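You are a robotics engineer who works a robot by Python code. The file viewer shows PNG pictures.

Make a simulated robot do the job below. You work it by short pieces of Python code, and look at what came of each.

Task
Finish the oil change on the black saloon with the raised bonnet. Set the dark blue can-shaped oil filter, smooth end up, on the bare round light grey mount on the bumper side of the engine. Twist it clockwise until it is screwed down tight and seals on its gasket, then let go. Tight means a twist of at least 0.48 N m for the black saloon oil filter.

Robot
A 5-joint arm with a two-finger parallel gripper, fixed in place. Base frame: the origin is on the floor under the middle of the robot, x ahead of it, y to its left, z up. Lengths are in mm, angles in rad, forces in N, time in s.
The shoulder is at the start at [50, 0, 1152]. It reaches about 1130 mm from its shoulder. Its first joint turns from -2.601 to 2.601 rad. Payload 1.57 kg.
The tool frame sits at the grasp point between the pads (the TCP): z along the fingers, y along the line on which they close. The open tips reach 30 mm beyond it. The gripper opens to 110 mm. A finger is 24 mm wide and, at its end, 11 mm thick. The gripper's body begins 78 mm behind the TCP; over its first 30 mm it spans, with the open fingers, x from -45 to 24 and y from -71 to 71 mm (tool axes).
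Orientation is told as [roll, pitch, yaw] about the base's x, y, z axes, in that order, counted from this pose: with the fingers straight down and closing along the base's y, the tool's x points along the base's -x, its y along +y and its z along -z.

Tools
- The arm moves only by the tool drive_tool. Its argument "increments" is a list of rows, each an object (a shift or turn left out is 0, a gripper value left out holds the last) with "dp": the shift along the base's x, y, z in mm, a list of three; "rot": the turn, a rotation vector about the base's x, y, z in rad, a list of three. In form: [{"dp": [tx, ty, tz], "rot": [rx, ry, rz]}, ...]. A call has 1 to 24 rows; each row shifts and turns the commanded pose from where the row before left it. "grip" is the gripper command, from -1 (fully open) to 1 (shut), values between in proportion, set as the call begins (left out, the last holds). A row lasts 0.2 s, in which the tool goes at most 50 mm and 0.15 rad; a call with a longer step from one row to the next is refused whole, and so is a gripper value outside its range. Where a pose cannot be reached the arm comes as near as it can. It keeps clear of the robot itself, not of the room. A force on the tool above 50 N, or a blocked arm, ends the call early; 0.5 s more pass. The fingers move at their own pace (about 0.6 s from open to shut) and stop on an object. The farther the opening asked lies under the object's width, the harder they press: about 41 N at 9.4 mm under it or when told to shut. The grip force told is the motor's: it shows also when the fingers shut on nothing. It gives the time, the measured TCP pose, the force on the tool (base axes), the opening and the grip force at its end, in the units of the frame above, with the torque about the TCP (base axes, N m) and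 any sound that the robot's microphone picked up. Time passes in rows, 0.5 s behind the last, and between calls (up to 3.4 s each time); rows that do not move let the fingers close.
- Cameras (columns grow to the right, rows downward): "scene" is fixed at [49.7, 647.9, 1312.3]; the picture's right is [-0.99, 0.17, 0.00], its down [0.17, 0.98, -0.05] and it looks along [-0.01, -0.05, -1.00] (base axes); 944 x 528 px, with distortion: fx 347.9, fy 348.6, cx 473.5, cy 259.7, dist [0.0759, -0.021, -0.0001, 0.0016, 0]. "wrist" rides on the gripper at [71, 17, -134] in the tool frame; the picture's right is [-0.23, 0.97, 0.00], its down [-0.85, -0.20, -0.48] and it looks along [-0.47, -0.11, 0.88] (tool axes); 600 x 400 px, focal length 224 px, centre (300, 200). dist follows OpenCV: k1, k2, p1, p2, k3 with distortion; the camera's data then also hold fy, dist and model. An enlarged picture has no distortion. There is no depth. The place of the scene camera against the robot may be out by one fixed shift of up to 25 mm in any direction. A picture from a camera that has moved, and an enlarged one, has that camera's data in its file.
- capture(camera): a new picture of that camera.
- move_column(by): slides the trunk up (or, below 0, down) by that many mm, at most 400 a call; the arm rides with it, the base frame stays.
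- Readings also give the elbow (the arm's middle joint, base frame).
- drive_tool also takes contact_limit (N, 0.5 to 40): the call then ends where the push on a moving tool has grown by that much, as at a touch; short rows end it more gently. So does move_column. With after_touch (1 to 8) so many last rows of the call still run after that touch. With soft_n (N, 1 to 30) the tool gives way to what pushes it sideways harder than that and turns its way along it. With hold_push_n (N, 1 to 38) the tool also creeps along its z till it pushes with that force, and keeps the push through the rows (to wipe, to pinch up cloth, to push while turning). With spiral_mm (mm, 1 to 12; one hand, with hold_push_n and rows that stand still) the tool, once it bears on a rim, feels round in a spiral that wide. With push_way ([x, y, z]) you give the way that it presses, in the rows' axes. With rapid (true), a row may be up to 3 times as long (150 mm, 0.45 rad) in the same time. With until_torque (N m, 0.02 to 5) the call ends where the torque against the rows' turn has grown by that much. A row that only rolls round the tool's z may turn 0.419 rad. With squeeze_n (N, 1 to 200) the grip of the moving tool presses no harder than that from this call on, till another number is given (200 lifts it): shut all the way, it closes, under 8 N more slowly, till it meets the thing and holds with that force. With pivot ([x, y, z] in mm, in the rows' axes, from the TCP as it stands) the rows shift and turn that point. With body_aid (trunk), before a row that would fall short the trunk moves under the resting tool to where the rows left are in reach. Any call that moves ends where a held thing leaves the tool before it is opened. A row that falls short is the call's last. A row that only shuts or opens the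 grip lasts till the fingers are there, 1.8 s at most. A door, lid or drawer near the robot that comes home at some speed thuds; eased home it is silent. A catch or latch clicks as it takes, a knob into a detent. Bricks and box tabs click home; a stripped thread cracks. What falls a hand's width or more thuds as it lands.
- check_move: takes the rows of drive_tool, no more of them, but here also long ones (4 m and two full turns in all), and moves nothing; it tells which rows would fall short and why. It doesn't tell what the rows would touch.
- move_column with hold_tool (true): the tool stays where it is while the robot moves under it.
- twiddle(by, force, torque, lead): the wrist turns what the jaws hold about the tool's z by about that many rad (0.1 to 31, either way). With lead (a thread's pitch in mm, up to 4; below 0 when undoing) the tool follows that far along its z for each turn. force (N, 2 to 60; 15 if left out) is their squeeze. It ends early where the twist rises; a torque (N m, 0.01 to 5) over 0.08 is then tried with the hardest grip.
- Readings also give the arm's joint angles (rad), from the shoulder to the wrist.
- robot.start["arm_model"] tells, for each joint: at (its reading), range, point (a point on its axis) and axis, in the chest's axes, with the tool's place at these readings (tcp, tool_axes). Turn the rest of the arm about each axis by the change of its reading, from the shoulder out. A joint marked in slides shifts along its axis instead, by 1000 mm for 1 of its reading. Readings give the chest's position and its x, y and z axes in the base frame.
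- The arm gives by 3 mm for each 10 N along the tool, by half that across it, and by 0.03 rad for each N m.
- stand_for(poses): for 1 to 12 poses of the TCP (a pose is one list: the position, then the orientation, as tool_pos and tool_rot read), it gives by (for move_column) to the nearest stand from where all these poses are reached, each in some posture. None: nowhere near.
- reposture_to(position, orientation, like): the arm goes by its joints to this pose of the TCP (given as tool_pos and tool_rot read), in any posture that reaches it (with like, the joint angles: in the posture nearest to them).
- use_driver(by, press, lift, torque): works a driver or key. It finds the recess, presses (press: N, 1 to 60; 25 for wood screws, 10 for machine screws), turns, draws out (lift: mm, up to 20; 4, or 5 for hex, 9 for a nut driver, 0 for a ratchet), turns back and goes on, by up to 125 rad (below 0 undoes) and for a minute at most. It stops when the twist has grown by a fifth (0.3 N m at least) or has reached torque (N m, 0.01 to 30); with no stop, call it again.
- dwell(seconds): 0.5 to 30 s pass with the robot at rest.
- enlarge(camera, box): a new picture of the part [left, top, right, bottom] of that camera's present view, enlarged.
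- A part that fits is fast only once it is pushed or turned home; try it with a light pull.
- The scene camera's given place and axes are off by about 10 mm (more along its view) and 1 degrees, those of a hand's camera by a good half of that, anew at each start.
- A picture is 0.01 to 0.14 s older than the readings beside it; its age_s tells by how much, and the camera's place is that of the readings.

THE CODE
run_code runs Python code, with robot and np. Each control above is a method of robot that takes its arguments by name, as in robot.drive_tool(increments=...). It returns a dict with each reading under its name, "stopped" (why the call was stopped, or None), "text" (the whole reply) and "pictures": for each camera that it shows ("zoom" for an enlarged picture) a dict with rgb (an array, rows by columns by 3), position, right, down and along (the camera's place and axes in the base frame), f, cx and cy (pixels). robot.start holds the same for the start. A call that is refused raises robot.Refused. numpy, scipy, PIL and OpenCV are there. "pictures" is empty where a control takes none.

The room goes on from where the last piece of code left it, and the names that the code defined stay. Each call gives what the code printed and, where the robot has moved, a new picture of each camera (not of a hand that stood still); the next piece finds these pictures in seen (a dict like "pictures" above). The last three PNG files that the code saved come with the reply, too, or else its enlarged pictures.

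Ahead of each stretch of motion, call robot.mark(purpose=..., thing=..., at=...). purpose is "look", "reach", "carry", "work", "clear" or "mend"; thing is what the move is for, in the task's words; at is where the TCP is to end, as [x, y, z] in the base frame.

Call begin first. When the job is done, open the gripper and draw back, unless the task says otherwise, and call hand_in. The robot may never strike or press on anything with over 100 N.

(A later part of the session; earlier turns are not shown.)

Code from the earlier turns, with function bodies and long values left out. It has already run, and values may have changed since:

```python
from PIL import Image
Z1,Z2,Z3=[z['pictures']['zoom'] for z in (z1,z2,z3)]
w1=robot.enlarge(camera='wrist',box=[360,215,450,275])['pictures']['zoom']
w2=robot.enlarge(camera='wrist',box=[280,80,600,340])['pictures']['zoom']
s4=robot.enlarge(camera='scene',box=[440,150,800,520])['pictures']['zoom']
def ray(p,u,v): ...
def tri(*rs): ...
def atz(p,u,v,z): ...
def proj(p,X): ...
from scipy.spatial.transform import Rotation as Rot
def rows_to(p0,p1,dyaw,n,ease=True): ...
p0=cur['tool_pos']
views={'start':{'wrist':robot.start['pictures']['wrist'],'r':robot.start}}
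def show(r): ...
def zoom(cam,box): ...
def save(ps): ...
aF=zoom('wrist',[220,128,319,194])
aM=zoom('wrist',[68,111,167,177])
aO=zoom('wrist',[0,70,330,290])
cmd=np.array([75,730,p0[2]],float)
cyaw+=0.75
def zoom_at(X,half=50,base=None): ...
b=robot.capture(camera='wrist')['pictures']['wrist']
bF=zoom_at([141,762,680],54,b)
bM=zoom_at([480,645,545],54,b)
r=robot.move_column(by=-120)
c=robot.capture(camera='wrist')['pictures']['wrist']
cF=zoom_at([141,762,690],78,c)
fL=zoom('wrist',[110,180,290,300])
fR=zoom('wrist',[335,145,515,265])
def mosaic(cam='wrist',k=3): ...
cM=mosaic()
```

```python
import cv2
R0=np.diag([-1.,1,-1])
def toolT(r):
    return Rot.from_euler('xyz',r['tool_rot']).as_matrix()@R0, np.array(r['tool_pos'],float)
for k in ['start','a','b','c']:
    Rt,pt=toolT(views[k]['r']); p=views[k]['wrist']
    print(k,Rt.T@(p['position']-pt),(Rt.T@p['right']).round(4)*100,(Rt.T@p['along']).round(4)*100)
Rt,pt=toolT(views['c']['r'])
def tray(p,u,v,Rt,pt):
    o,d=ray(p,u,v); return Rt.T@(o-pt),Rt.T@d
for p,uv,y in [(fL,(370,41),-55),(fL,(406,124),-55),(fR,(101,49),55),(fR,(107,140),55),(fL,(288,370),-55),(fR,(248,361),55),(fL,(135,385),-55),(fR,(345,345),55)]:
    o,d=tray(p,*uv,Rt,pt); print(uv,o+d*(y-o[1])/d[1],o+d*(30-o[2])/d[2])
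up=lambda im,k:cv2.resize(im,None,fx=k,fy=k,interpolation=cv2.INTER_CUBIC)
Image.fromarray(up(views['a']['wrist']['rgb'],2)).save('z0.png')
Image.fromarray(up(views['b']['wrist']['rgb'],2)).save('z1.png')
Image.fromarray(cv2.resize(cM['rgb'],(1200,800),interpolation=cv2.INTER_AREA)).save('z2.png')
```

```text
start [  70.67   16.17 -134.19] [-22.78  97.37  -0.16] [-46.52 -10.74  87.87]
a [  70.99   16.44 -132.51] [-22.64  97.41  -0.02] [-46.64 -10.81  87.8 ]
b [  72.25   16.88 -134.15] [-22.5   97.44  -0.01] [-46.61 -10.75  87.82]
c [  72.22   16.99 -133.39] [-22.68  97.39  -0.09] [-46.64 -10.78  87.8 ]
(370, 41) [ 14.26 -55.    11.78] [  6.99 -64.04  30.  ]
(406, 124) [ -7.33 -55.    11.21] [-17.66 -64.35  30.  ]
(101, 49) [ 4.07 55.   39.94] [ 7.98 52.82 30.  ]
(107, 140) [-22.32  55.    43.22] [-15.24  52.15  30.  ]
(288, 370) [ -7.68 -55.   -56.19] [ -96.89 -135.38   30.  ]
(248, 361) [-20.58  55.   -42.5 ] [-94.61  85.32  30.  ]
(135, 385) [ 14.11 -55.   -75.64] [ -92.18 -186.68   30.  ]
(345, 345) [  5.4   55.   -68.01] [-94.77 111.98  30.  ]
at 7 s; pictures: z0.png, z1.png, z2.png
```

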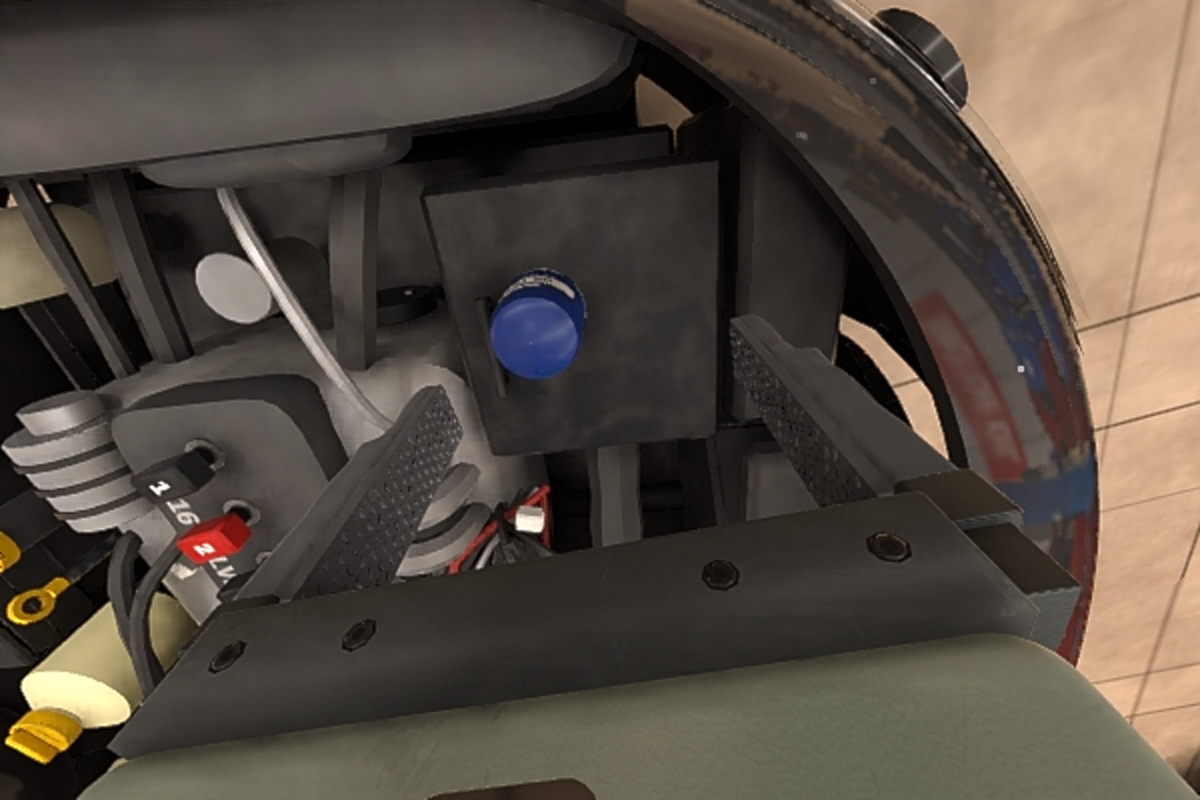

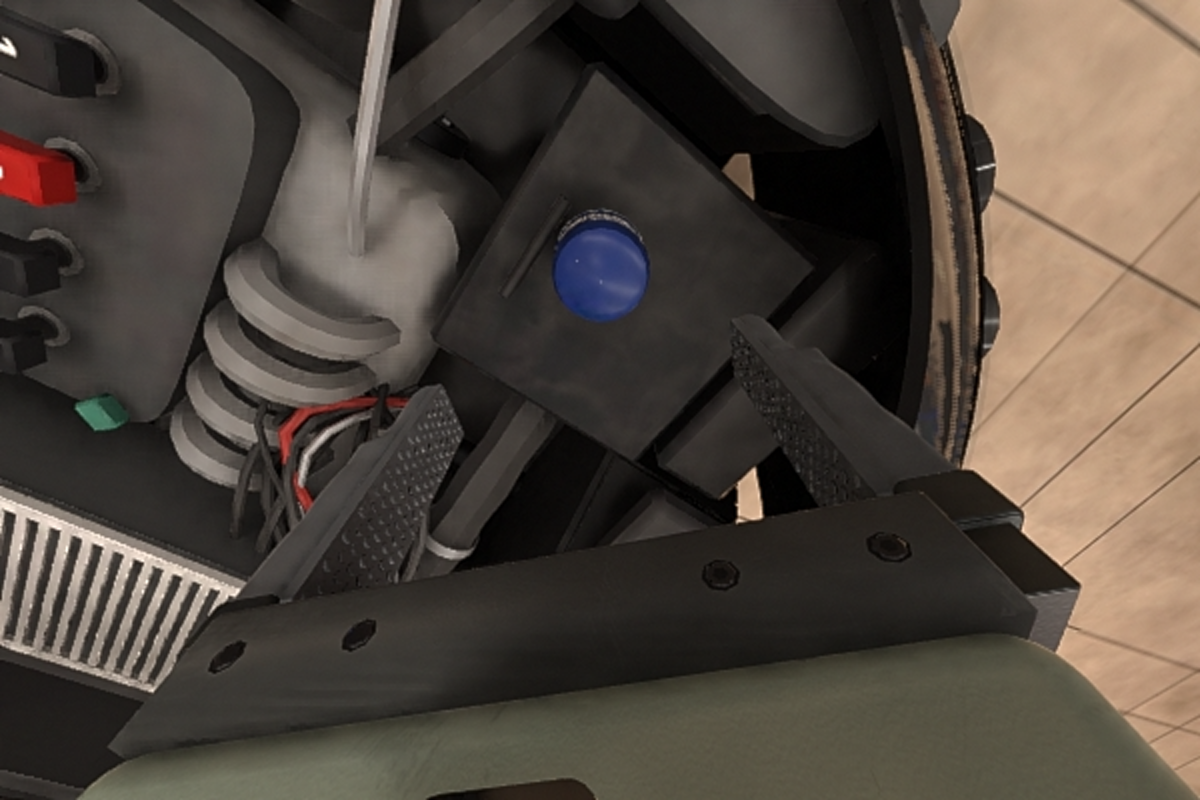

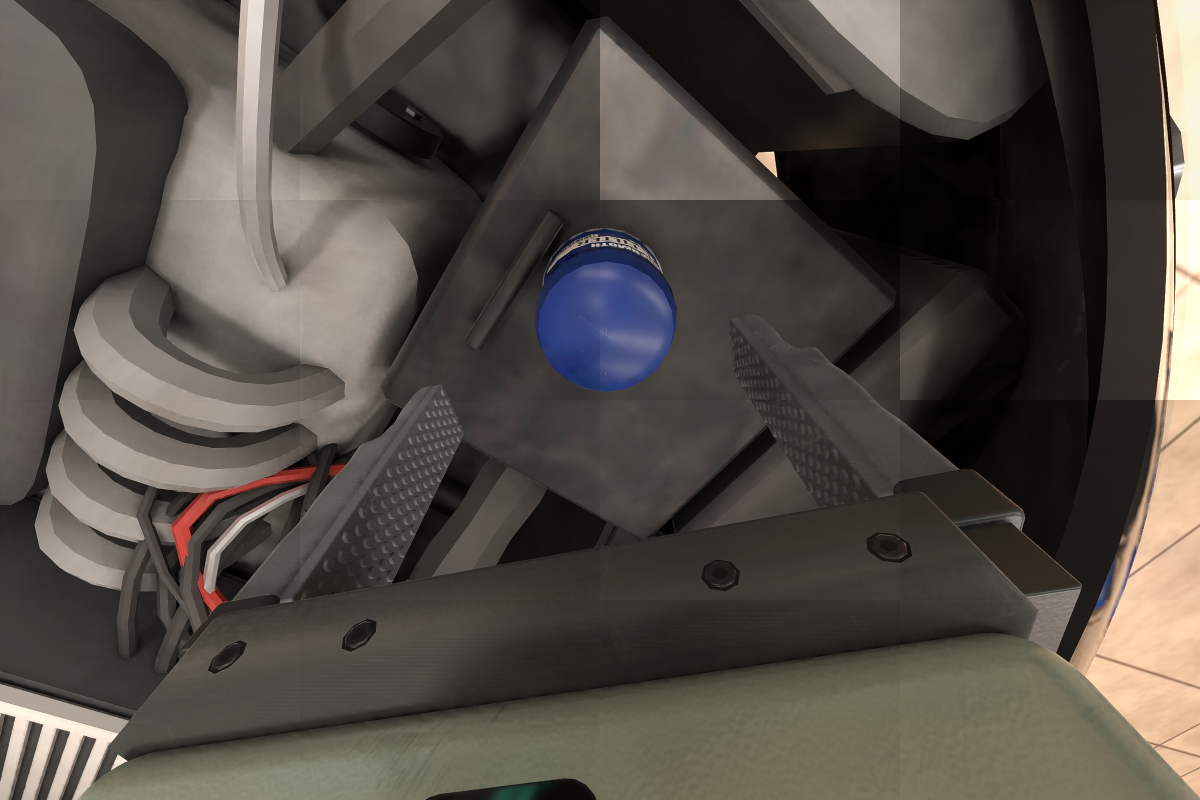

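```python
from scipy.optimize import least_squares
def camR(p): 
    M=np.stack([p['right'],p['down'],p['along']],1); U,_,Vt=np.linalg.svd(M); return U@Vt
ks=['start','a','b','c']
Rc0=Rot.from_matrix([toolT(views[k]['r'])[0].T@camR(views[k]['wrist']) for k in ks]).mean().as_matrix()
tc0=np.mean([toolT(views[k]['r'])[0].T@(views[k]['wrist']['position']-toolT(views[k]['r'])[1]) for k in ks],0)
print(tc0)
def nrm(p,u,v): return ((u-p['cx'])/p['f'],(v-p['cy'])/p['f'])
W=lambda k,u,v:(k,)+nrm(views[k]['wrist'],u/2,v/2)
Zm=lambda k,p,u,v:(k,)+nrm(p,u,v)
obs={
'A':[Zm('S',Z3,511,165),Zm('a',aO,386,50),W('b',596,68),W('c',600,22)],
'B':[Zm('S',Z3,755,180),W('a',718,162),W('b',812,267),W('c',893,303)],
'C':[Zm('S',Z3,743,447),W('a',716,432),W('b',636,459),W('c',645,536)],
'D':[Zm('S',Z3,494,436),W('a',496,454),W('b',437,339),W('c',387,393)],
'h1':[Zm('S',Z1,302,187),Zm('a',aF,120,134),Zm('b',bF,210,27),Zm('c',cF,212,19)],
'h2':[Zm('S',Z1,285,467),Zm('b',bF,40,295),Zm('c',cF,55,269)],
'top':[Zm('S',Z1,426,301),Zm('a',aF,284,262),Zm('b',bF,308,246),Zm('c',cF,312,248)],
'bolt':[Zm('S',Z1,42,160),Zm('a',aO,372,138),W('b',447,122),W('c',412,112)],
'one':[Zm('S',Z3,155,392),Zm('a',aO,146,317),W('b',7,48)],
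'rod':[Zm('S',Z3,403,402),W('b',357,254),W('c',279,289)],
'O':[Zm('start',w1,285,228),Zm('a',aF,326,73),Zm('S',Z1,480,168)],
'mount':[Zm('a',aM,296,203),Zm('S',Z2,431,277)],
'lamp1':[Zm('start',w2,243,42),Zm('S',s4,455,175)],
}
del obs['lamp1']
fing=[(nrm(fL,370,41),1,-1,True),(nrm(fL,406,124),-1,-1,True),(nrm(fR,101,49),1,1,True),(nrm(fR,107,140),-1,1,True),
      (nrm(fL,288,370),-1,-1,False),(nrm(fR,248,361),-1,1,False)]
def view_tool(k):
    # mean of the two noisy pose readings (move reply and picture)
    Rt,pt=toolT(views[k]['r']); p=views[k]['wrist']
    R2=camR(p)@Rc0.T; p2=p['position']-R2@tc0
    return Rot.from_matrix([Rt,R2]).mean().as_matrix(),(pt+p2)/2
def BA(obs,ks,sig={},usefing=True):
    names=list(obs); VT={k:view_tool(k) for k in ks}
    Rs0=camR(Z1); ps0=np.array(Z1['position'])
    def unpack(x):
        Rc=Rc0@Rot.from_rotvec(x[0:3]).as_matrix(); tc=tc0+x[3:6]
        cams={'S':(Rs0@Rot.from_rotvec(x[6:9]).as_matrix(),ps0+x[9:12])}
        for i,k in enumerate(ks):
            d=x[17+6*i:23+6*i]; Rt,pt=VT[k]; Rt=Rot.from_rotvec(d[:3]).as_matrix()@Rt; pt=pt+d[3:]
            cams[k]=(Rt@Rc,pt+Rt@tc)
        P=x[17+6*len(ks):].reshape(-1,3)
        return Rc,tc,cams,P
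    def res(x):
        Rc,tc,cams,P=unpack(x)
        e=[x[0:3]/0.008,x[3:6]/5,x[6:9]/0.017,x[9:12]/18]
        for i in range(len(ks)):
            d=x[17+6*i:23+6*i]; e+=[d[:3]/0.0012,d[3:]/0.5]
        for n,X in zip(names,P):
            for k,u,v in obs[n]:
                R,p=cams[k]; q=R.T@(X-p); e.append((q[:2]/q[2]-[u,v])/sig.get(n,0.004))
        if usefing:
            w,g,zt=x[12:15]; j=15
            for (u,v),sx,sy,tip in fing:
                z=zt if tip else x[j]; j+=0 if tip else 1
                q=Rc.T@(np.array([sx*w,sy*g,z])-tc); e.append((q[:2]/q[2]-[u,v])/0.004)
        e.append((x[12:17]-[12,55.5,29,-50,-50])/[1,1,3,50,50])
        return np.concatenate(e)
    x0=np.zeros(17+6*len(ks)+3*len(names)); x0[12:17]=[12,55.5,29,-50,-50]
    _,_,cams,_=unpack(x0)
    for i,n in enumerate(names):
        rs=[]
        for k,u,v in obs[n]:
            d=cams[k][0]@[u,v,1]; rs.append((cams[k][1],d/np.linalg.norm(d)))
        x0[17+6*len(ks)+3*i:][:3]=tri(*rs)[0]
    s=least_squares(res,x0,x_scale='jac')
    C=np.linalg.inv(s.jac.T@s.jac); sd=np.sqrt(np.diag(C))
    Rc,tc,cams,P=unpack(s.x)
    print('cost',s.cost,'n',len(s.fun)-len(x0),'wrist',s.x[:3]*1000,s.x[3:6],'scene',s.x[6:9]*1000,s.x[9:12],'fing',s.x[12:15])
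    for i,n in enumerate(names): print(n,P[i],sd[17+6*len(ks)+3*i:][:3])
    return Rc,tc,cams,dict(zip(names,P))
sig={'top':0.0015,'O':0.002,'mount':0.002,'h1':0.003,'h2':0.003}
_=BA(obs,ks,sig,False)
Rc,tc,cams,P=BA(obs,ks,sig)
```

```text
[  71.53   16.62 -133.56]
cost 7.522375563518597 n 48 wrist [10.    5.22 -2.91] [-1.82  4.05 -0.76] scene [ 1.83 11.96  8.76] [-0.29 -1.66 -9.92] fing [12.  55.5 29. ]
A [189.02 635.79 639.15] [2.04 2.29 7.85]
B [-46.29 693.68 637.83] [2.52 1.17 6.62]
C [ 11.73 948.04 633.55] [2.24 3.72 7.53]
D [250.13 894.43 631.61] [2.95 4.24 8.94]
h1 [177.5  726.92 663.14] [1.72 1.63 7.41]
h2 [198.58 818.87 662.35] [1.96 3.46 9.48]
top [133.38 760.34 722.38] [1.36 1.22 5.67]
bolt [341.25 722.79 431.28] [ 6.97  2.95 19.35]
one [481.98 768.95 740.59] [7.55 3.68 8.69]
rod [337.85 849.53 619.07] [ 5.2   4.88 11.13]
O [114.6  729.66 669.69] [1.97 1.59 6.25]
mount [468.9  642.85 546.  ] [ 9.5   3.73 13.74]
cost 11.27078150074034 n 60 wrist [7.07 4.54 5.39] [1.03 3.92 3.67] scene [ 0.85 15.08 15.91] [  0.4   -3.86 -12.39] fing [11.6  55.7  27.31]
A [189.01 633.26 631.65] [1.36 1.67 6.34]
B [-47.35 693.42 632.22] [2.18 1.06 4.88]
C [ 12.86 948.95 627.88] [2.1  3.72 6.16]
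D [252.4  893.25 624.87] [2.58 4.12 7.8 ]
h1 [178.27 725.32 655.15] [1.08 1.18 5.67]
h2 [200.13 817.63 655.65] [1.46 3.33 8.44]
top [134.13 759.34 715.27] [0.65 0.9  3.42]
bolt [341.32 720.04 424.75] [ 6.77  2.25 18.55]
one [484.23 764.86 734.09] [7.35 2.55 7.42]
rod [339.71 846.82 613.13] [ 5.05  4.53 10.42]
O [114.03 727.69 667.07] [1.42 1.09 4.45]
mount [470.66 638.71 537.  ] [ 9.38  2.55 12.74]
at 7 s; pictures: none, as the robot has not moved
```

```python
robot.mark(purpose='reach',thing='dark blue oil filter',at=[134,759,703])
cmd[2]=794
tg=np.array([133.8,759.2,779])
r=robot.drive_tool(increments=rows_to(cmd,tg,0.7,6)); cmd=tg.copy(); cyaw+=0.7
print(r['text'])
d=robot.capture(camera='wrist')['pictures']['wrist']
views['d']={'wrist':d,'r':r,'mos':mosaic()}
dF=zoom_at([134,759,690],84,d)
save([dF]); Image.fromarray(cv2.resize(views['d']['mos']['rgb'],(1200,800),interpolation=cv2.INTER_AREA)).save('z1.png')
```

```text
clock: 7.5
tool_pos: [142.0, 761.8, 794.3]
tool_rot: [0.003, 0.001, 2.285]
force: [0.0, 0.7, 1.2]
wrist_torque: [-0.03, 0.02, 0.03]
finger_gap: 110.1
finger_force: 0.1
joint angles: [-1.452, 0.0, 0.0, 0.248, 0.002, -1.574, -0.834]
elbow: [129.7, 663.0, 1031.5]
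out of reach, approached as far as the arm can: row 2 (row 2: the arm can't take that pose from this posture; short by 5.0 mm and 0.122 rad)
joints allow a turn about the tool's z of: [3.84, -2.094]
trunk travel left (down, up): [-527.0, 443.0]
chest position: [0.2, -0.0, 1031.3]
chest axes: [[1.0, 0.0, 0.0001], [0.0, 1.0, -0.0001], [-0.0001, 0.0001, 1.0]]
at 8 s; pictures: scene, wrist, z0.png, z1.png
```

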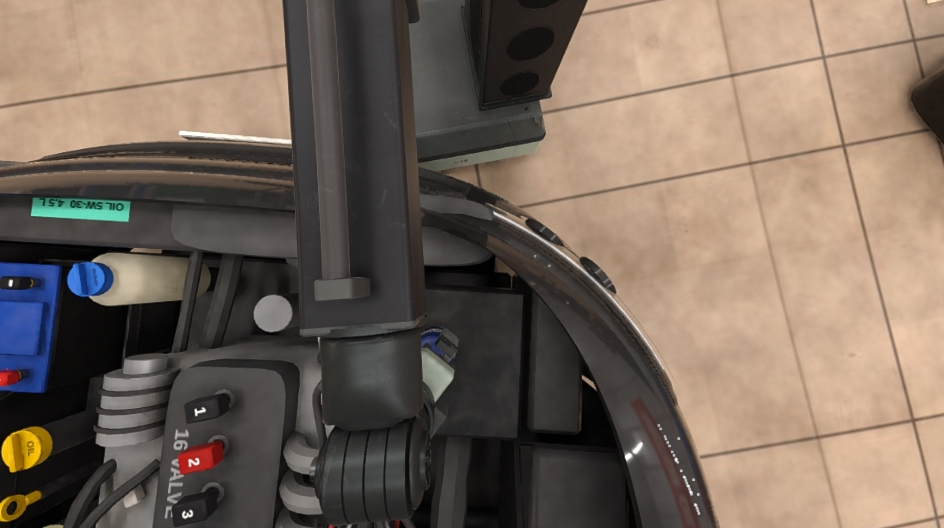

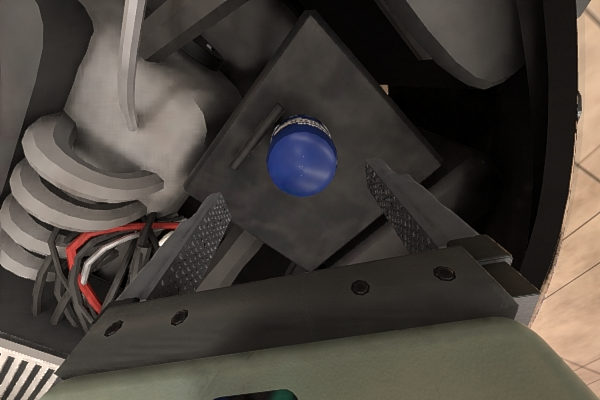

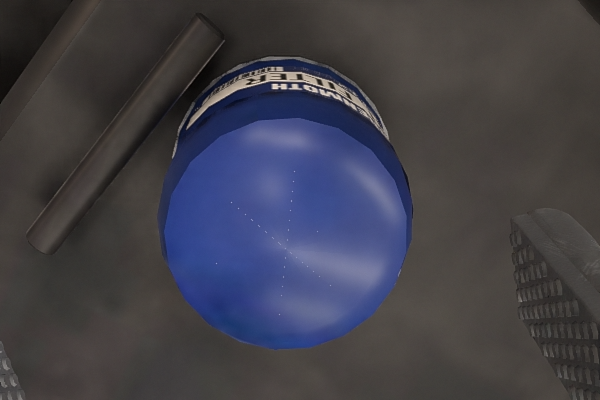

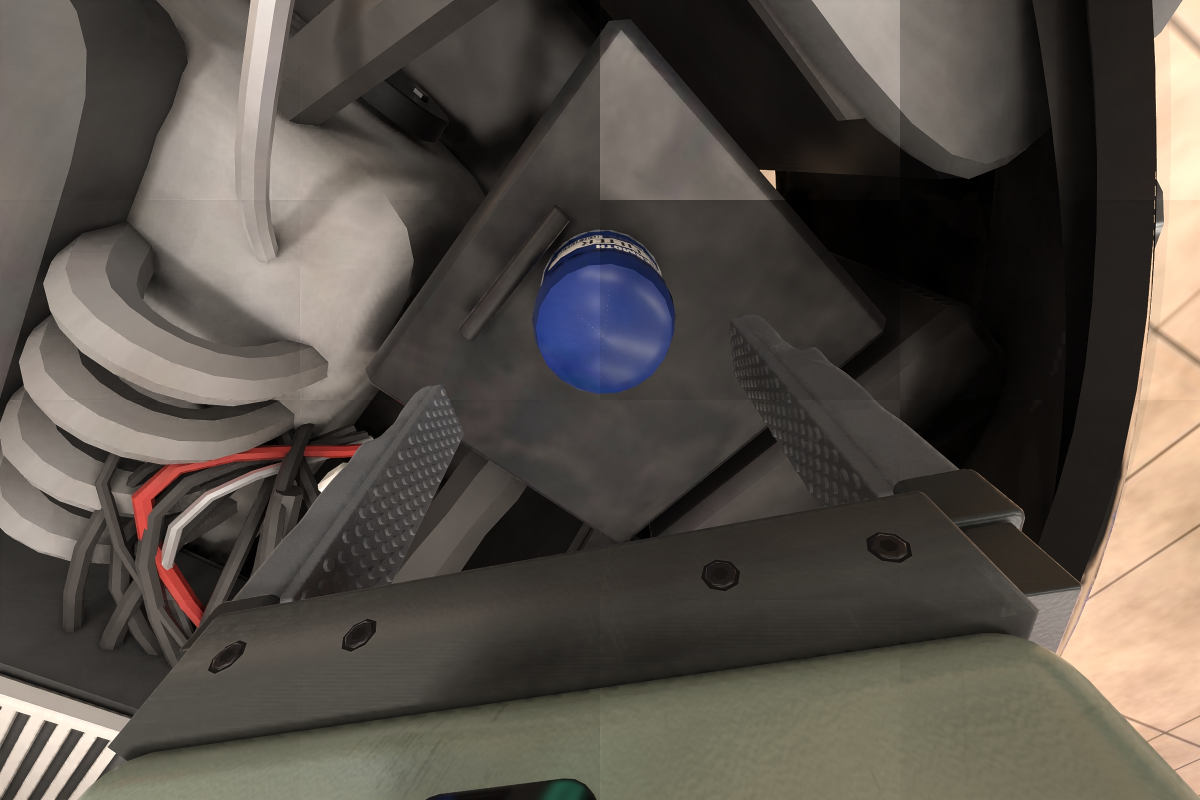

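```python
Rt,pt=view_tool('d'); print(pt)
cmd=pt.copy(); cyaw=2.285
tg=np.array([134.0,759.3,cmd[2]])
rows=rows_to(cmd,tg,2.9-cyaw,5,ease=False)
r=robot.drive_tool(increments=rows); cmd=tg.copy(); cyaw=2.9
print(r['text'])
e=robot.capture(camera='wrist')['pictures']['wrist']
views['e']={'wrist':e,'r':r,'mos':mosaic()}
eF=zoom_at([134,759,690],84,e)
save([eF]); Image.fromarray(cv2.resize(views['e']['mos']['rgb'],(1200,800),interpolation=cv2.INTER_AREA)).save('z1.png')
for dz in (0.1,0.3,0.6,1,1.5):
    print(dz,robot.check_move(increments=[{'dp':[0,0,-dz]}]*20)['text'])
```

```text
[140.97 761.8  794.09]
clock: 8.9
tool_pos: [133.8, 759.2, 794.7]
tool_rot: [-0.001, 0.001, 2.898]
force: [-0.5, 0.2, -0.2]
wrist_torque: [-0.01, 0.01, 0.0]
finger_gap: 110.1
finger_force: 0.0
joint angles: [-1.463, 0.0, 0.0, 0.244, -0.002, -1.571, -1.435]
elbow: [123.0, 658.3, 1033.3]
joints allow a turn about the tool's z of: [4.363, -1.571]
trunk travel left (down, up): [-527.0, 443.0]
chest position: [-0.2, 0.6, 1033.0]
chest axes: [[1.0, 0.0, 0.0001], [0.0, 1.0, -0.0001], [-0.0001, 0.0001, 1.0]]
0.1 every row is in reach
0.3 every row is in reach
0.6 would fall short: row 20 (row 20: the arm can't take that pose from this posture; short by 3.0 mm and 0.0 rad; no clear posture reaches the last pose from here; with body_aid the robot looks for a place from which the rows are in reach)
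1 would fall short: row 4, 7, 17, 20 (row 4: the arm can't take that pose from this posture; short by 3.0 mm and 0.0 rad; no clear posture reaches the last pose from here; with body_aid the robot looks for a place from which the rows are in reach)
1.5 would fall short: row 3, 5, 9, 19 (row 3: the arm can't take that pose from this posture; short by 4.0 mm and 0.0 rad; no clear posture reaches the last pose from here; with body_aid the robot looks for a place from which the rows are in reach)
at 9 s; pictures: scene, wrist, z0.png, z1.png
```

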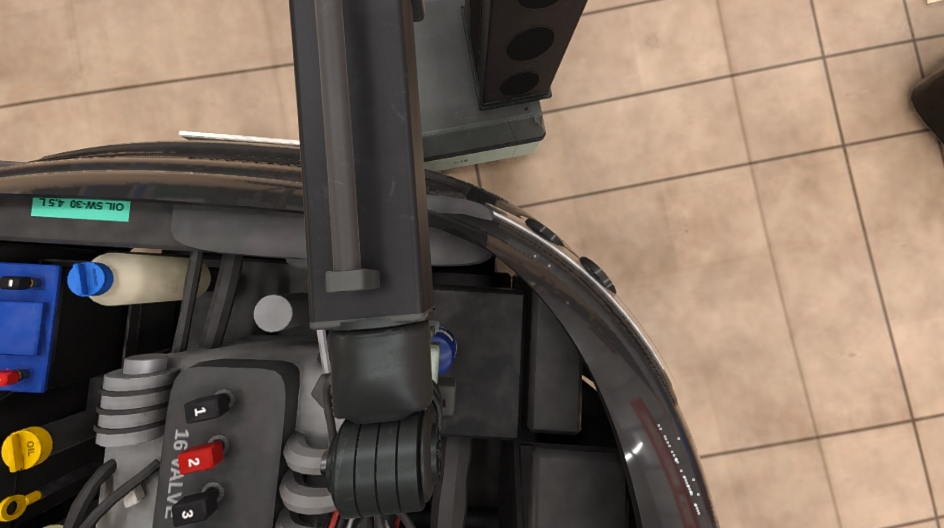

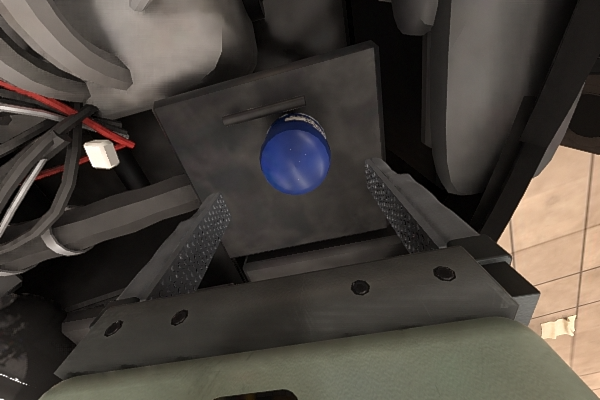

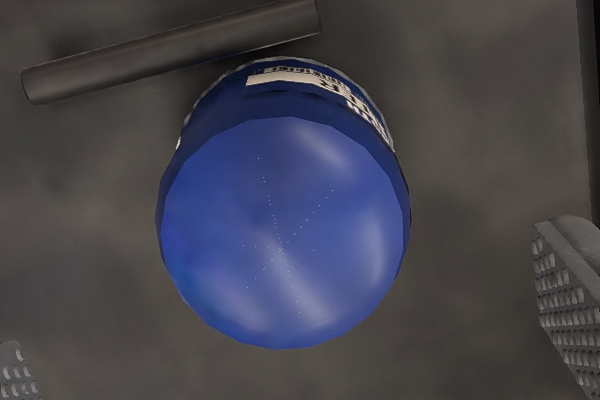

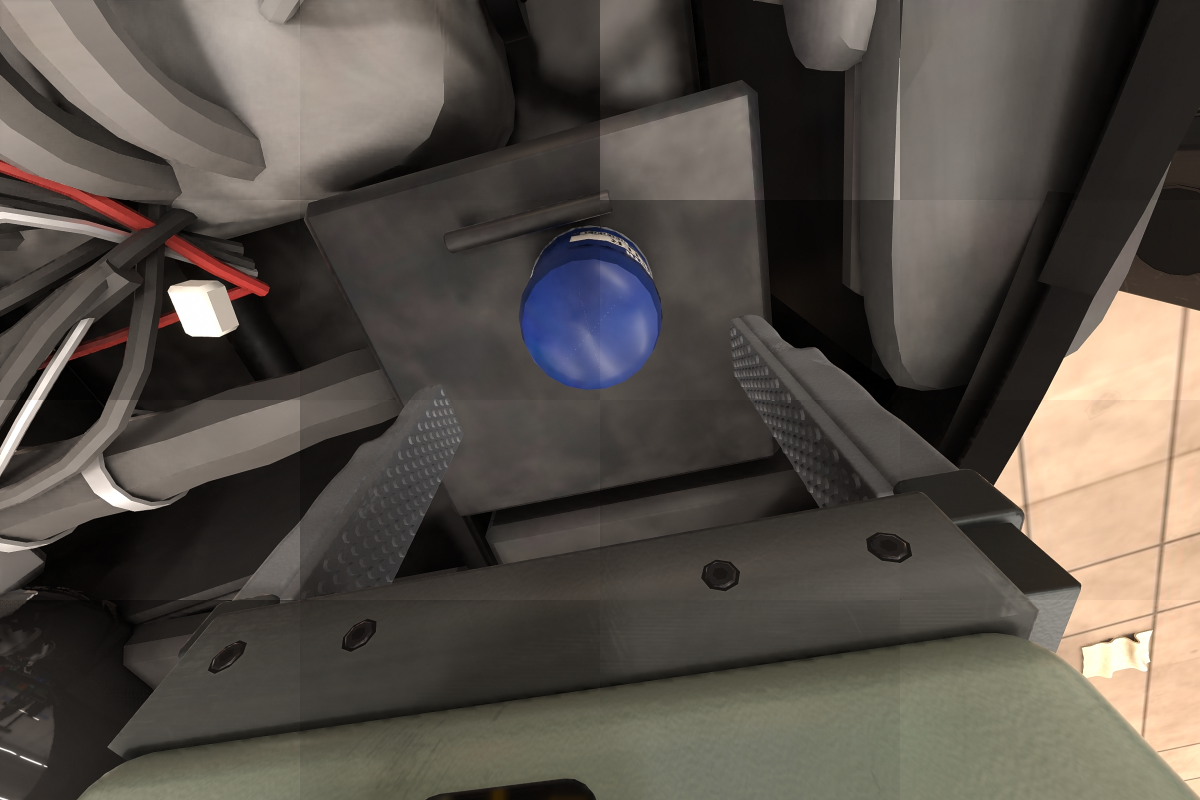

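```python
obs['A']+=[W('d',620,26),W('e',747,95)]
obs['B']+=[W('d',881,326)]
obs['C']+=[W('d',619,541)]
obs['D']+=[W('d',372,376),W('e',308,217)]
obs['h1']+=[Zm('d',dF,208,28),Zm('e',eF,317,15)]
obs['h2']+=[Zm('d',dF,36,247),Zm('e',eF,24,90)]
obs['top']+=[Zm('d',dF,286,247),Zm('e',eF,281,249)]
obs['bolt']+=[W('d',421,94)]
obs['rod']+=[W('d',268,260)]
ks=['start','a','b','c','d','e']
_=BA(obs,ks,sig,False)
Rc,tc,cams,P=BA(obs,ks,sig)
def corr(p,k):
    q=dict(p); R,pos=cams[k]; q['position']=pos; q['right'],q['down'],q['along']=R.T; return q
def draw(p,circles):
    im=p['rgb'].copy(); t=np.linspace(0,2*np.pi,90)
    for (x,y,z,rad,col) in circles:
        uv=proj(p,np.stack([x+rad*np.cos(t),y+rad*np.sin(t),z+0*t],1))
        for u,v in uv: cv2.circle(im,(int(round(u*8)),int(round(v*8))),8,col,-1,cv2.LINE_AA,3)
    return im
x,y,z=P['top']; zb=np.mean([P[k][2] for k in 'ABCD'])
ims=[draw(corr(p,k),[(x,y,zb+2,37,(255,0,0)),(x,y,z-8,36,(0,255,0))]) for p,k in [(aF,'a'),(bF,'b'),(cF,'c'),(eF,'e')]]
Image.fromarray(np.vstack([np.hstack(ims[:2]),np.hstack(ims[2:])])).save('z0.png')
Image.fromarray(draw(corr(w1,'start'),[(x,y,zb+2,37,(255,0,0))])).save('z1.png')
```

```text
cost 14.607742893828666 n 76 wrist [8.29 5.14 1.09] [-0.52  4.24 -0.62] scene [-1.   15.54 11.96] [ 0.83 -4.41 -9.07] fing [12.  55.5 29. ]
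A [188.73 634.79 636.39] [1.22 1.79 6.75]
B [-47.05 693.06 636.54] [2.21 0.97 6.15]
C [ 12.23 949.74 632.23] [2.05 3.39 6.92]
D [251.77 895.5  628.39] [2.19 3.53 8.03]
h1 [176.97 725.73 665.14] [1.   1.06 6.44]
h2 [199.24 818.62 661.03] [1.26 2.3  7.65]
top [133.39 759.45 721.97] [0.78 0.77 5.43]
bolt [339.22 721.47 433.12] [ 6.47  2.27 18.69]
one [482.13 766.86 739.93] [7.2  2.85 8.46]
rod [338.28 848.56 617.98] [ 4.73  4.39 10.28]
O [114.01 728.71 671.12] [1.45 1.25 5.84]
mount [467.63 641.16 545.99] [ 9.07  2.89 13.28]
cost 17.817033925349953 n 88 wrist [5.86 5.73 5.87] [1.15 3.79 3.85] scene [-1.7  17.91 15.58] [  1.64  -5.48 -12.21] fing [11.58 55.66 27.23]
A [188.88 633.69 630.07] [0.95 1.44 5.  ]
B [-47.58 693.22 631.72] [2.06 0.91 4.32]
C [ 12.79 950.71 627.24] [2.01 3.37 5.43]
D [253.24 895.5  622.16] [1.95 3.52 6.71]
h1 [177.52 725.25 658.36] [0.74 0.81 4.46]
h2 [200.3  818.68 654.5 ] [0.99 2.26 6.15]
top [133.9  759.4  715.71] [0.53 0.6  3.1 ]
bolt [338.9  720.39 428.  ] [ 6.3   1.89 17.89]
one [483.53 765.04 734.05] [7.05 2.35 7.2 ]
rod [339.4  847.53 612.44] [4.68 4.26 9.5 ]
O [113.66 727.78 668.35] [1.28 1.01 4.15]
mount [469.   639.42 538.19] [ 9.03  2.21 12.33]
at 9 s; pictures: z0.png, z1.png
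```

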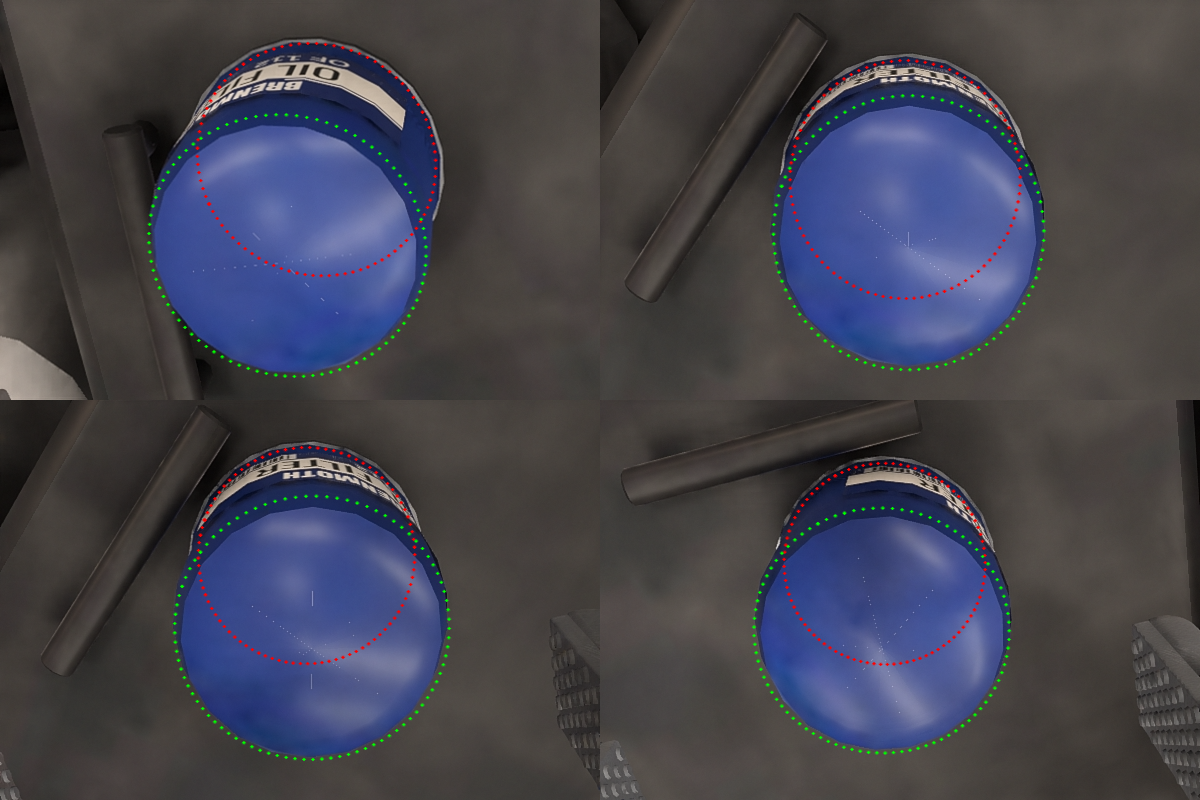

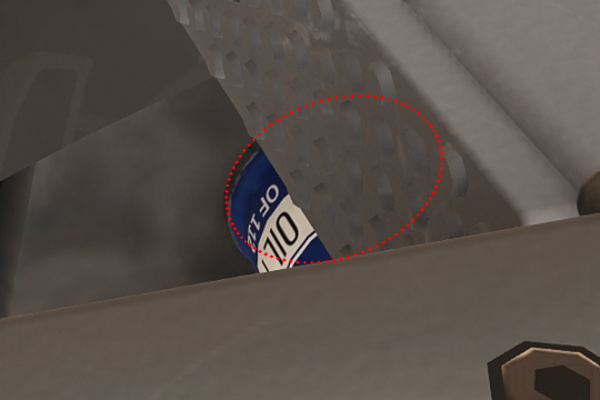

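```python
S3=corr(Z3,'S'); S2=corr(Z2,'S'); AO=corr(aO,'a'); Bw=corr(views['b']['wrist'],'b'); Cw=corr(views['c']['wrist'],'c'); Aw=corr(views['a']['wrist'],'a'); Ew=corr(views['e']['wrist'],'e')
print('plug hole1',tri(ray(S3,196,370),ray(AO,187,286),ray(Bw,44,31)))
print('cover vertex',tri(ray(S3,305,352),ray(corr(bM,'b'),256,276),ray(Cw,47,52)))
print('rod top',tri(ray(AO,205,45),ray(S3,354,135)))
print('fan hub corner',tri(ray(S3,513,130),ray(Aw,205,76),ray(Ew,424,34)))
print('rad end',tri(ray(S3,692,108),ray(Aw,318,27),ray(Bw,422,72),ray(Cw,484,69),ray(Ew,452,192)))
m=P['mount']
for nm,uv in [('rad edge',(283,112)),('hub',(315,127)),('cover front',(275,320)),('plug1',(190,362)),('rod',(358,210)),('hose',(207,200))]:
    print(nm,[(z,round(float(np.linalg.norm((atz(S3,*uv,z)-m)[:2])))) for z in (600,650,700,740)])
```

```text
plug hole1 (array([489.68, 765.37, 679.81]), [1.2, 0.7, 1.6])
cover vertex (array([392.96, 758.24, 675.81]), [9.5, 11.1, 3.3])
rod top (array([329.84, 577.34, 645.88]), [0.4, 0.4])
fan hub corner (array([174.99, 602.7 , 664.21]), [0.9, 4.9, 5.1])
rad end (array([  2.4 , 611.39, 673.97]), [2.3, 4.0, 2.6, 2.0, 3.1])
rad edge [(600, 115), (650, 123), (700, 136), (740, 149)]
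hub [(600, 115), (650, 130), (700, 147), (740, 162)]
cover front [(600, 107), (650, 106), (700, 114), (740, 125)]
plug1 [(600, 154), (650, 130), (700, 114), (740, 108)]
rod [(600, 112), (650, 133), (700, 155), (740, 173)]
hose [(600, 48), (650, 26), (700, 35), (740, 56)]
at 9 s; pictures: none, as the robot has not moved
```

```python
print('hose ends',tri(ray(AO,97,30),ray(S3,208,105)),tri(ray(AO,157,198),ray(S3,175,274)))
robot.mark(purpose='reach',thing='dark blue oil filter',at=[134,759,699])
r=robot.move_column(by=-95); show(r)
f=robot.capture(camera='wrist')['pictures']['wrist']
views['f']={'wrist':f,'r':r,'mos':mosaic()}
fF=zoom_at([134,759,695],129,f)
save([fF]); Image.fromarray(cv2.resize(views['f']['mos']['rgb'],(1200,800),interpolation=cv2.INTER_AREA)).save('z1.png')
```

```text
hose ends (array([575.25, 484.92, 464.41]), [5.8, 5.8]) (array([596.41, 682.44, 536.89]), [1.4, 1.4])
{'stopped': None, 'clock': 10.5, 'tool_pos': [132.9, 758.6, 699.3], 'tool_rot': [-0.001, 0.0, 2.898], 'force': [-0.1, -1.0, 0.2], 'wrist_torque': [-0.02, -0.01, 0.03], 'finger_gap': 110.1, 'finger_force': 0.0, 'joint angles': [-1.461, 0.0, 0.0, 0.244, 0.0, -1.571, -1.436], 'chest position': [1.1, -0.6, 938.2]}
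at 10 s; pictures: scene, wrist, z0.png, z1.png
```

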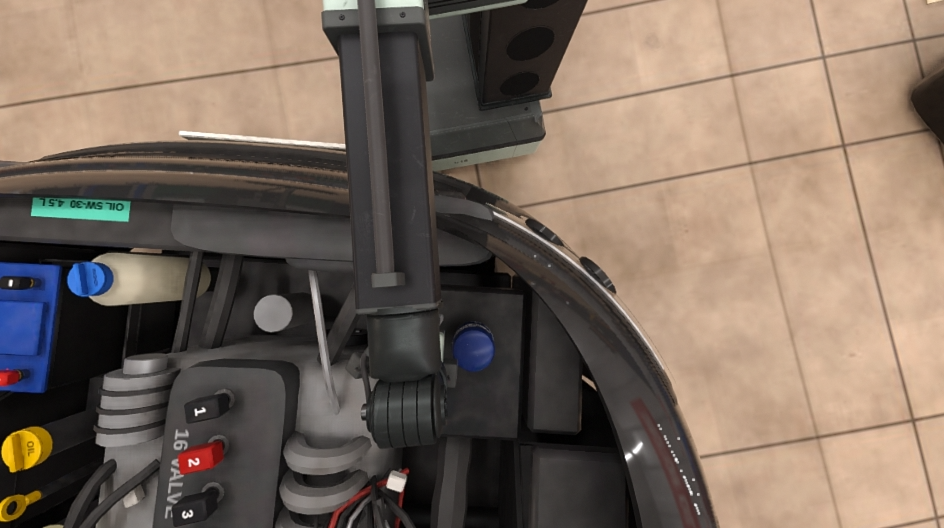

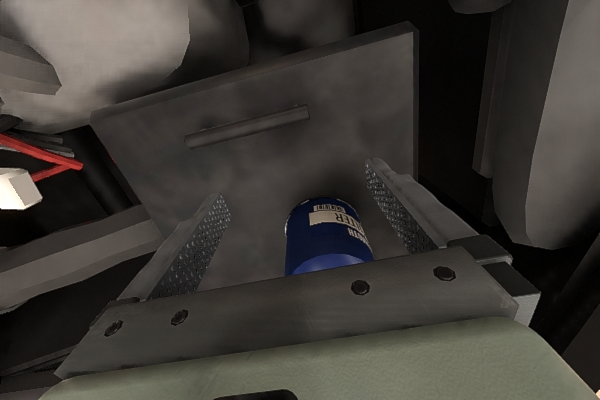

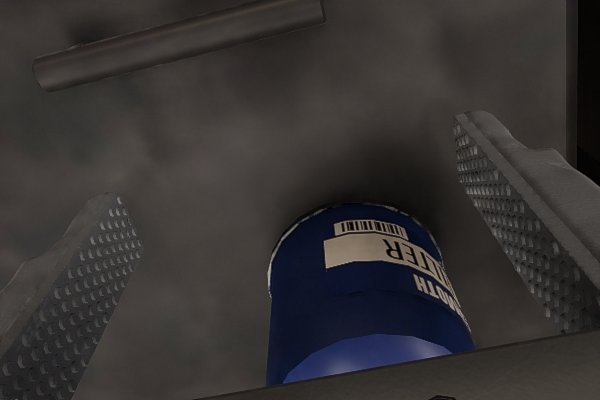

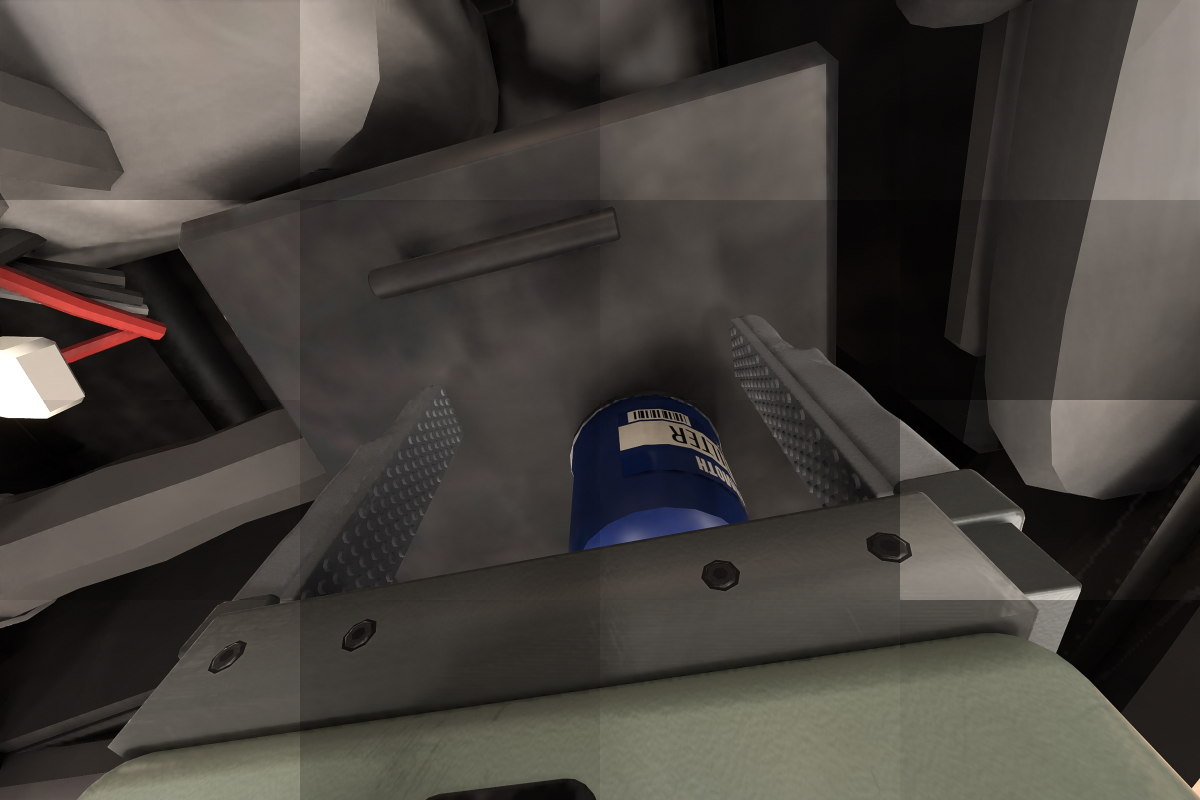

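```python
print(r['text'])
sF=zoom('scene',[420,300,540,400])
fF2=zoom('wrist',[270,185,390,265+20])
save([sF,fF2])
print({k:v for k,v in sF.items() if k!='rgb'})
```

```text
clock: 10.5
tool_pos: [132.9, 758.6, 699.3]
tool_rot: [-0.001, 0.0, 2.898]
force: [-0.1, -1.0, 0.2]
wrist_torque: [-0.02, -0.01, 0.03]
finger_gap: 110.1
finger_force: 0.0
joint angles: [-1.461, 0.0, 0.0, 0.244, 0.0, -1.571, -1.436]
elbow: [124.5, 658.8, 938.5]
trunk travel left (down, up): [-432.0, 538.0]
chest position: [1.1, -0.6, 938.2]
chest axes: [[1.0, 0.0, 0.0001], [0.0, 1.0, -0.0001], [-0.0001, 0.0001, 1.0]]
{'position': array([  49.7,  647.9, 1312.3]), 'right': array([-0.99,  0.17,  0.  ]), 'down': array([ 0.17,  0.98, -0.05]), 'along': array([-0.01, -0.05, -1.  ]), 'f': 1850.0, 'cx': 437.9, 'cy': -213.3, 'age_s': 0.042}
at 10 s; pictures: z0.png, z1.png
```

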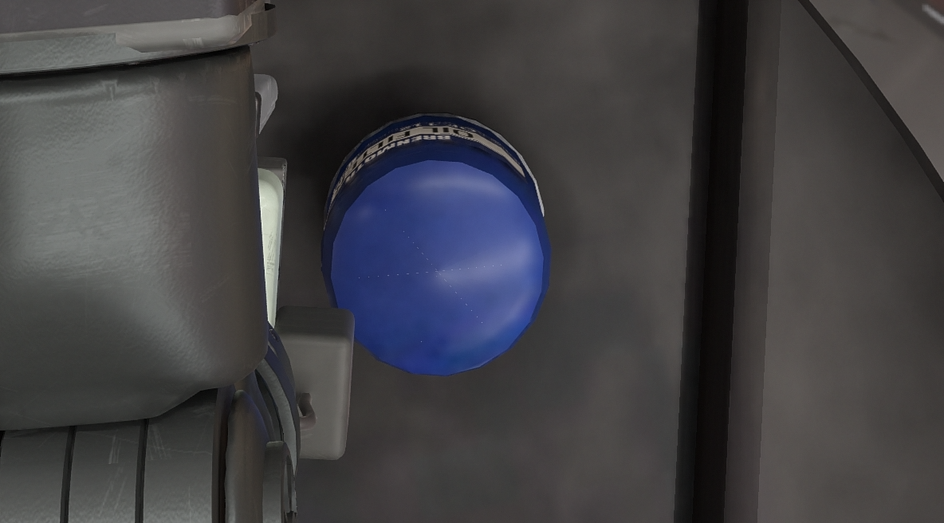

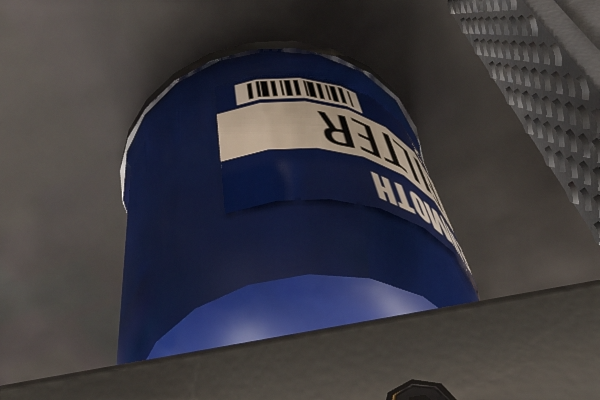

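```python
obs['A']+=[W('f',826,64)]
obs['D']+=[W('f',184,247)]
obs['h1']+=[Zm('f',fF,323,7)]
obs['h2']+=[Zm('f',fF,35,78)]
ks=['start','a','b','c','d','e','f']
Rc,tc,cams,P=BA(obs,ks,sig)
zt=P['top'][2]
old=atz(corr(Z1,'S'),426,301,zt); new=atz(corr(sF,'S'),440,272,zt)
print(old,new,new-old)
F=P['top']+new-old; print(F)
x,y,z=F
ims=[draw(corr(p,'f'),[(x,y,632,38.5,(255,0,0)),(x,y,z-4,32.5,(0,255,0)),(x,y,z-20,36.5,(255,255,0))]) for p in (fF,fF2)]
Image.fromarray(np.hstack(ims)).save('z0.png')
Rt,pt=view_tool('f'); print(pt, Rt.T@(F-pt))
```

```text
cost 23.05179927319041 n 96 wrist [3.88 6.54 6.82] [1.7 3.8 3.6] scene [-2.33 19.48 16.01] [  2.56  -5.81 -13.18] fing [11.58 55.84 27.32]
A [188.16 633.93 631.14] [0.81 1.17 3.74]
B [-47.37 693.34 633.26] [1.98 0.87 4.19]
C [ 12.99 950.03 629.15] [1.98 3.3  5.22]
D [250.98 892.45 628.1 ] [1.37 2.61 4.65]
h1 [177.09 724.63 661.39] [0.66 0.68 3.74]
h2 [200.05 817.95 656.89] [0.81 1.76 4.52]
top [133.77 759.21 716.54] [0.51 0.57 3.01]
bolt [336.77 720.37 432.24] [ 6.01  1.79 17.3 ]
one [480.76 764.15 736.32] [6.57 2.27 6.87]
rod [338.59 847.07 613.48] [4.61 4.24 9.44]
O [113.38 727.62 670.11] [1.2  0.96 3.93]
mount [466.24 639.66 541.39] [ 8.64  2.04 11.83]
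[133.56 759.12 716.54] [ 63.31 763.66 716.54] [-70.25   4.54   0.  ]
[ 63.52 763.75 716.54]
[132.83 758.82 699.62] [-68.42  11.98 -17.  ]
at 10 s; pictures: z0.png
```

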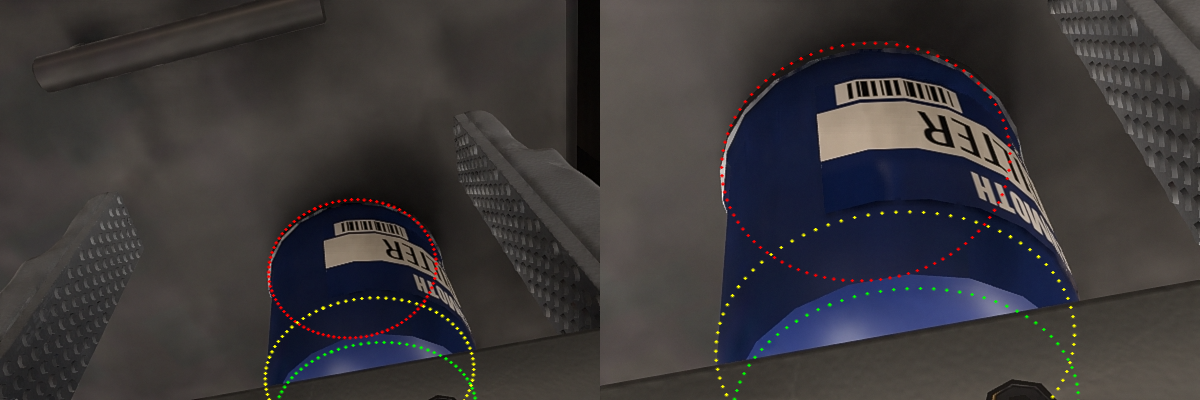

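```python
robot.mark(purpose='reach',thing='dark blue oil filter',at=[63.6,763.7,699])
cmd=np.array([133.4,759.0,699.5]); tg=np.array([63.7,763.6,699.5])
r=robot.drive_tool(increments=rows_to(cmd,tg,0,5)); cmd=tg.copy(); show(r)
g=robot.capture(camera='wrist')['pictures']['wrist']
views['g']={'wrist':g,'r':r}
def addcam(k):
    Rt,pt=view_tool(k); cams[k]=(Rt@Rc,pt+Rt@tc); return Rt,pt
Rt,pt=addcam('g'); print(pt)
gF=zoom_at([64,764,700],129,g)
Image.fromarray(up(draw(corr(gF,'g'),[(x,y,632,38.5,(255,0,0)),(x,y,z-7,32.5,(0,255,0)),(x,y,z,0.3,(0,255,0)),(x,y,z-20,36.5,(255,255,0))]),2)).save('z0.png')
```

```text
{'stopped': None, 'clock': 11.8, 'tool_pos': [64.5, 762.6, 700.4], 'tool_rot': [-0.001, 0.001, 2.898], 'force': [0.2, 0.1, -0.4], 'wrist_torque': [-0.03, 0.03, 0.04], 'finger_gap': 110.1, 'finger_force': 0.1, 'joint angles': [-1.553, 0.0, 0.0, 0.243, -0.002, -1.571, -1.344], 'chest position': [1.2, -0.6, 938.3]}
[ 63.91 762.98 700.59]
at 12 s; pictures: scene, wrist, z0.png
```

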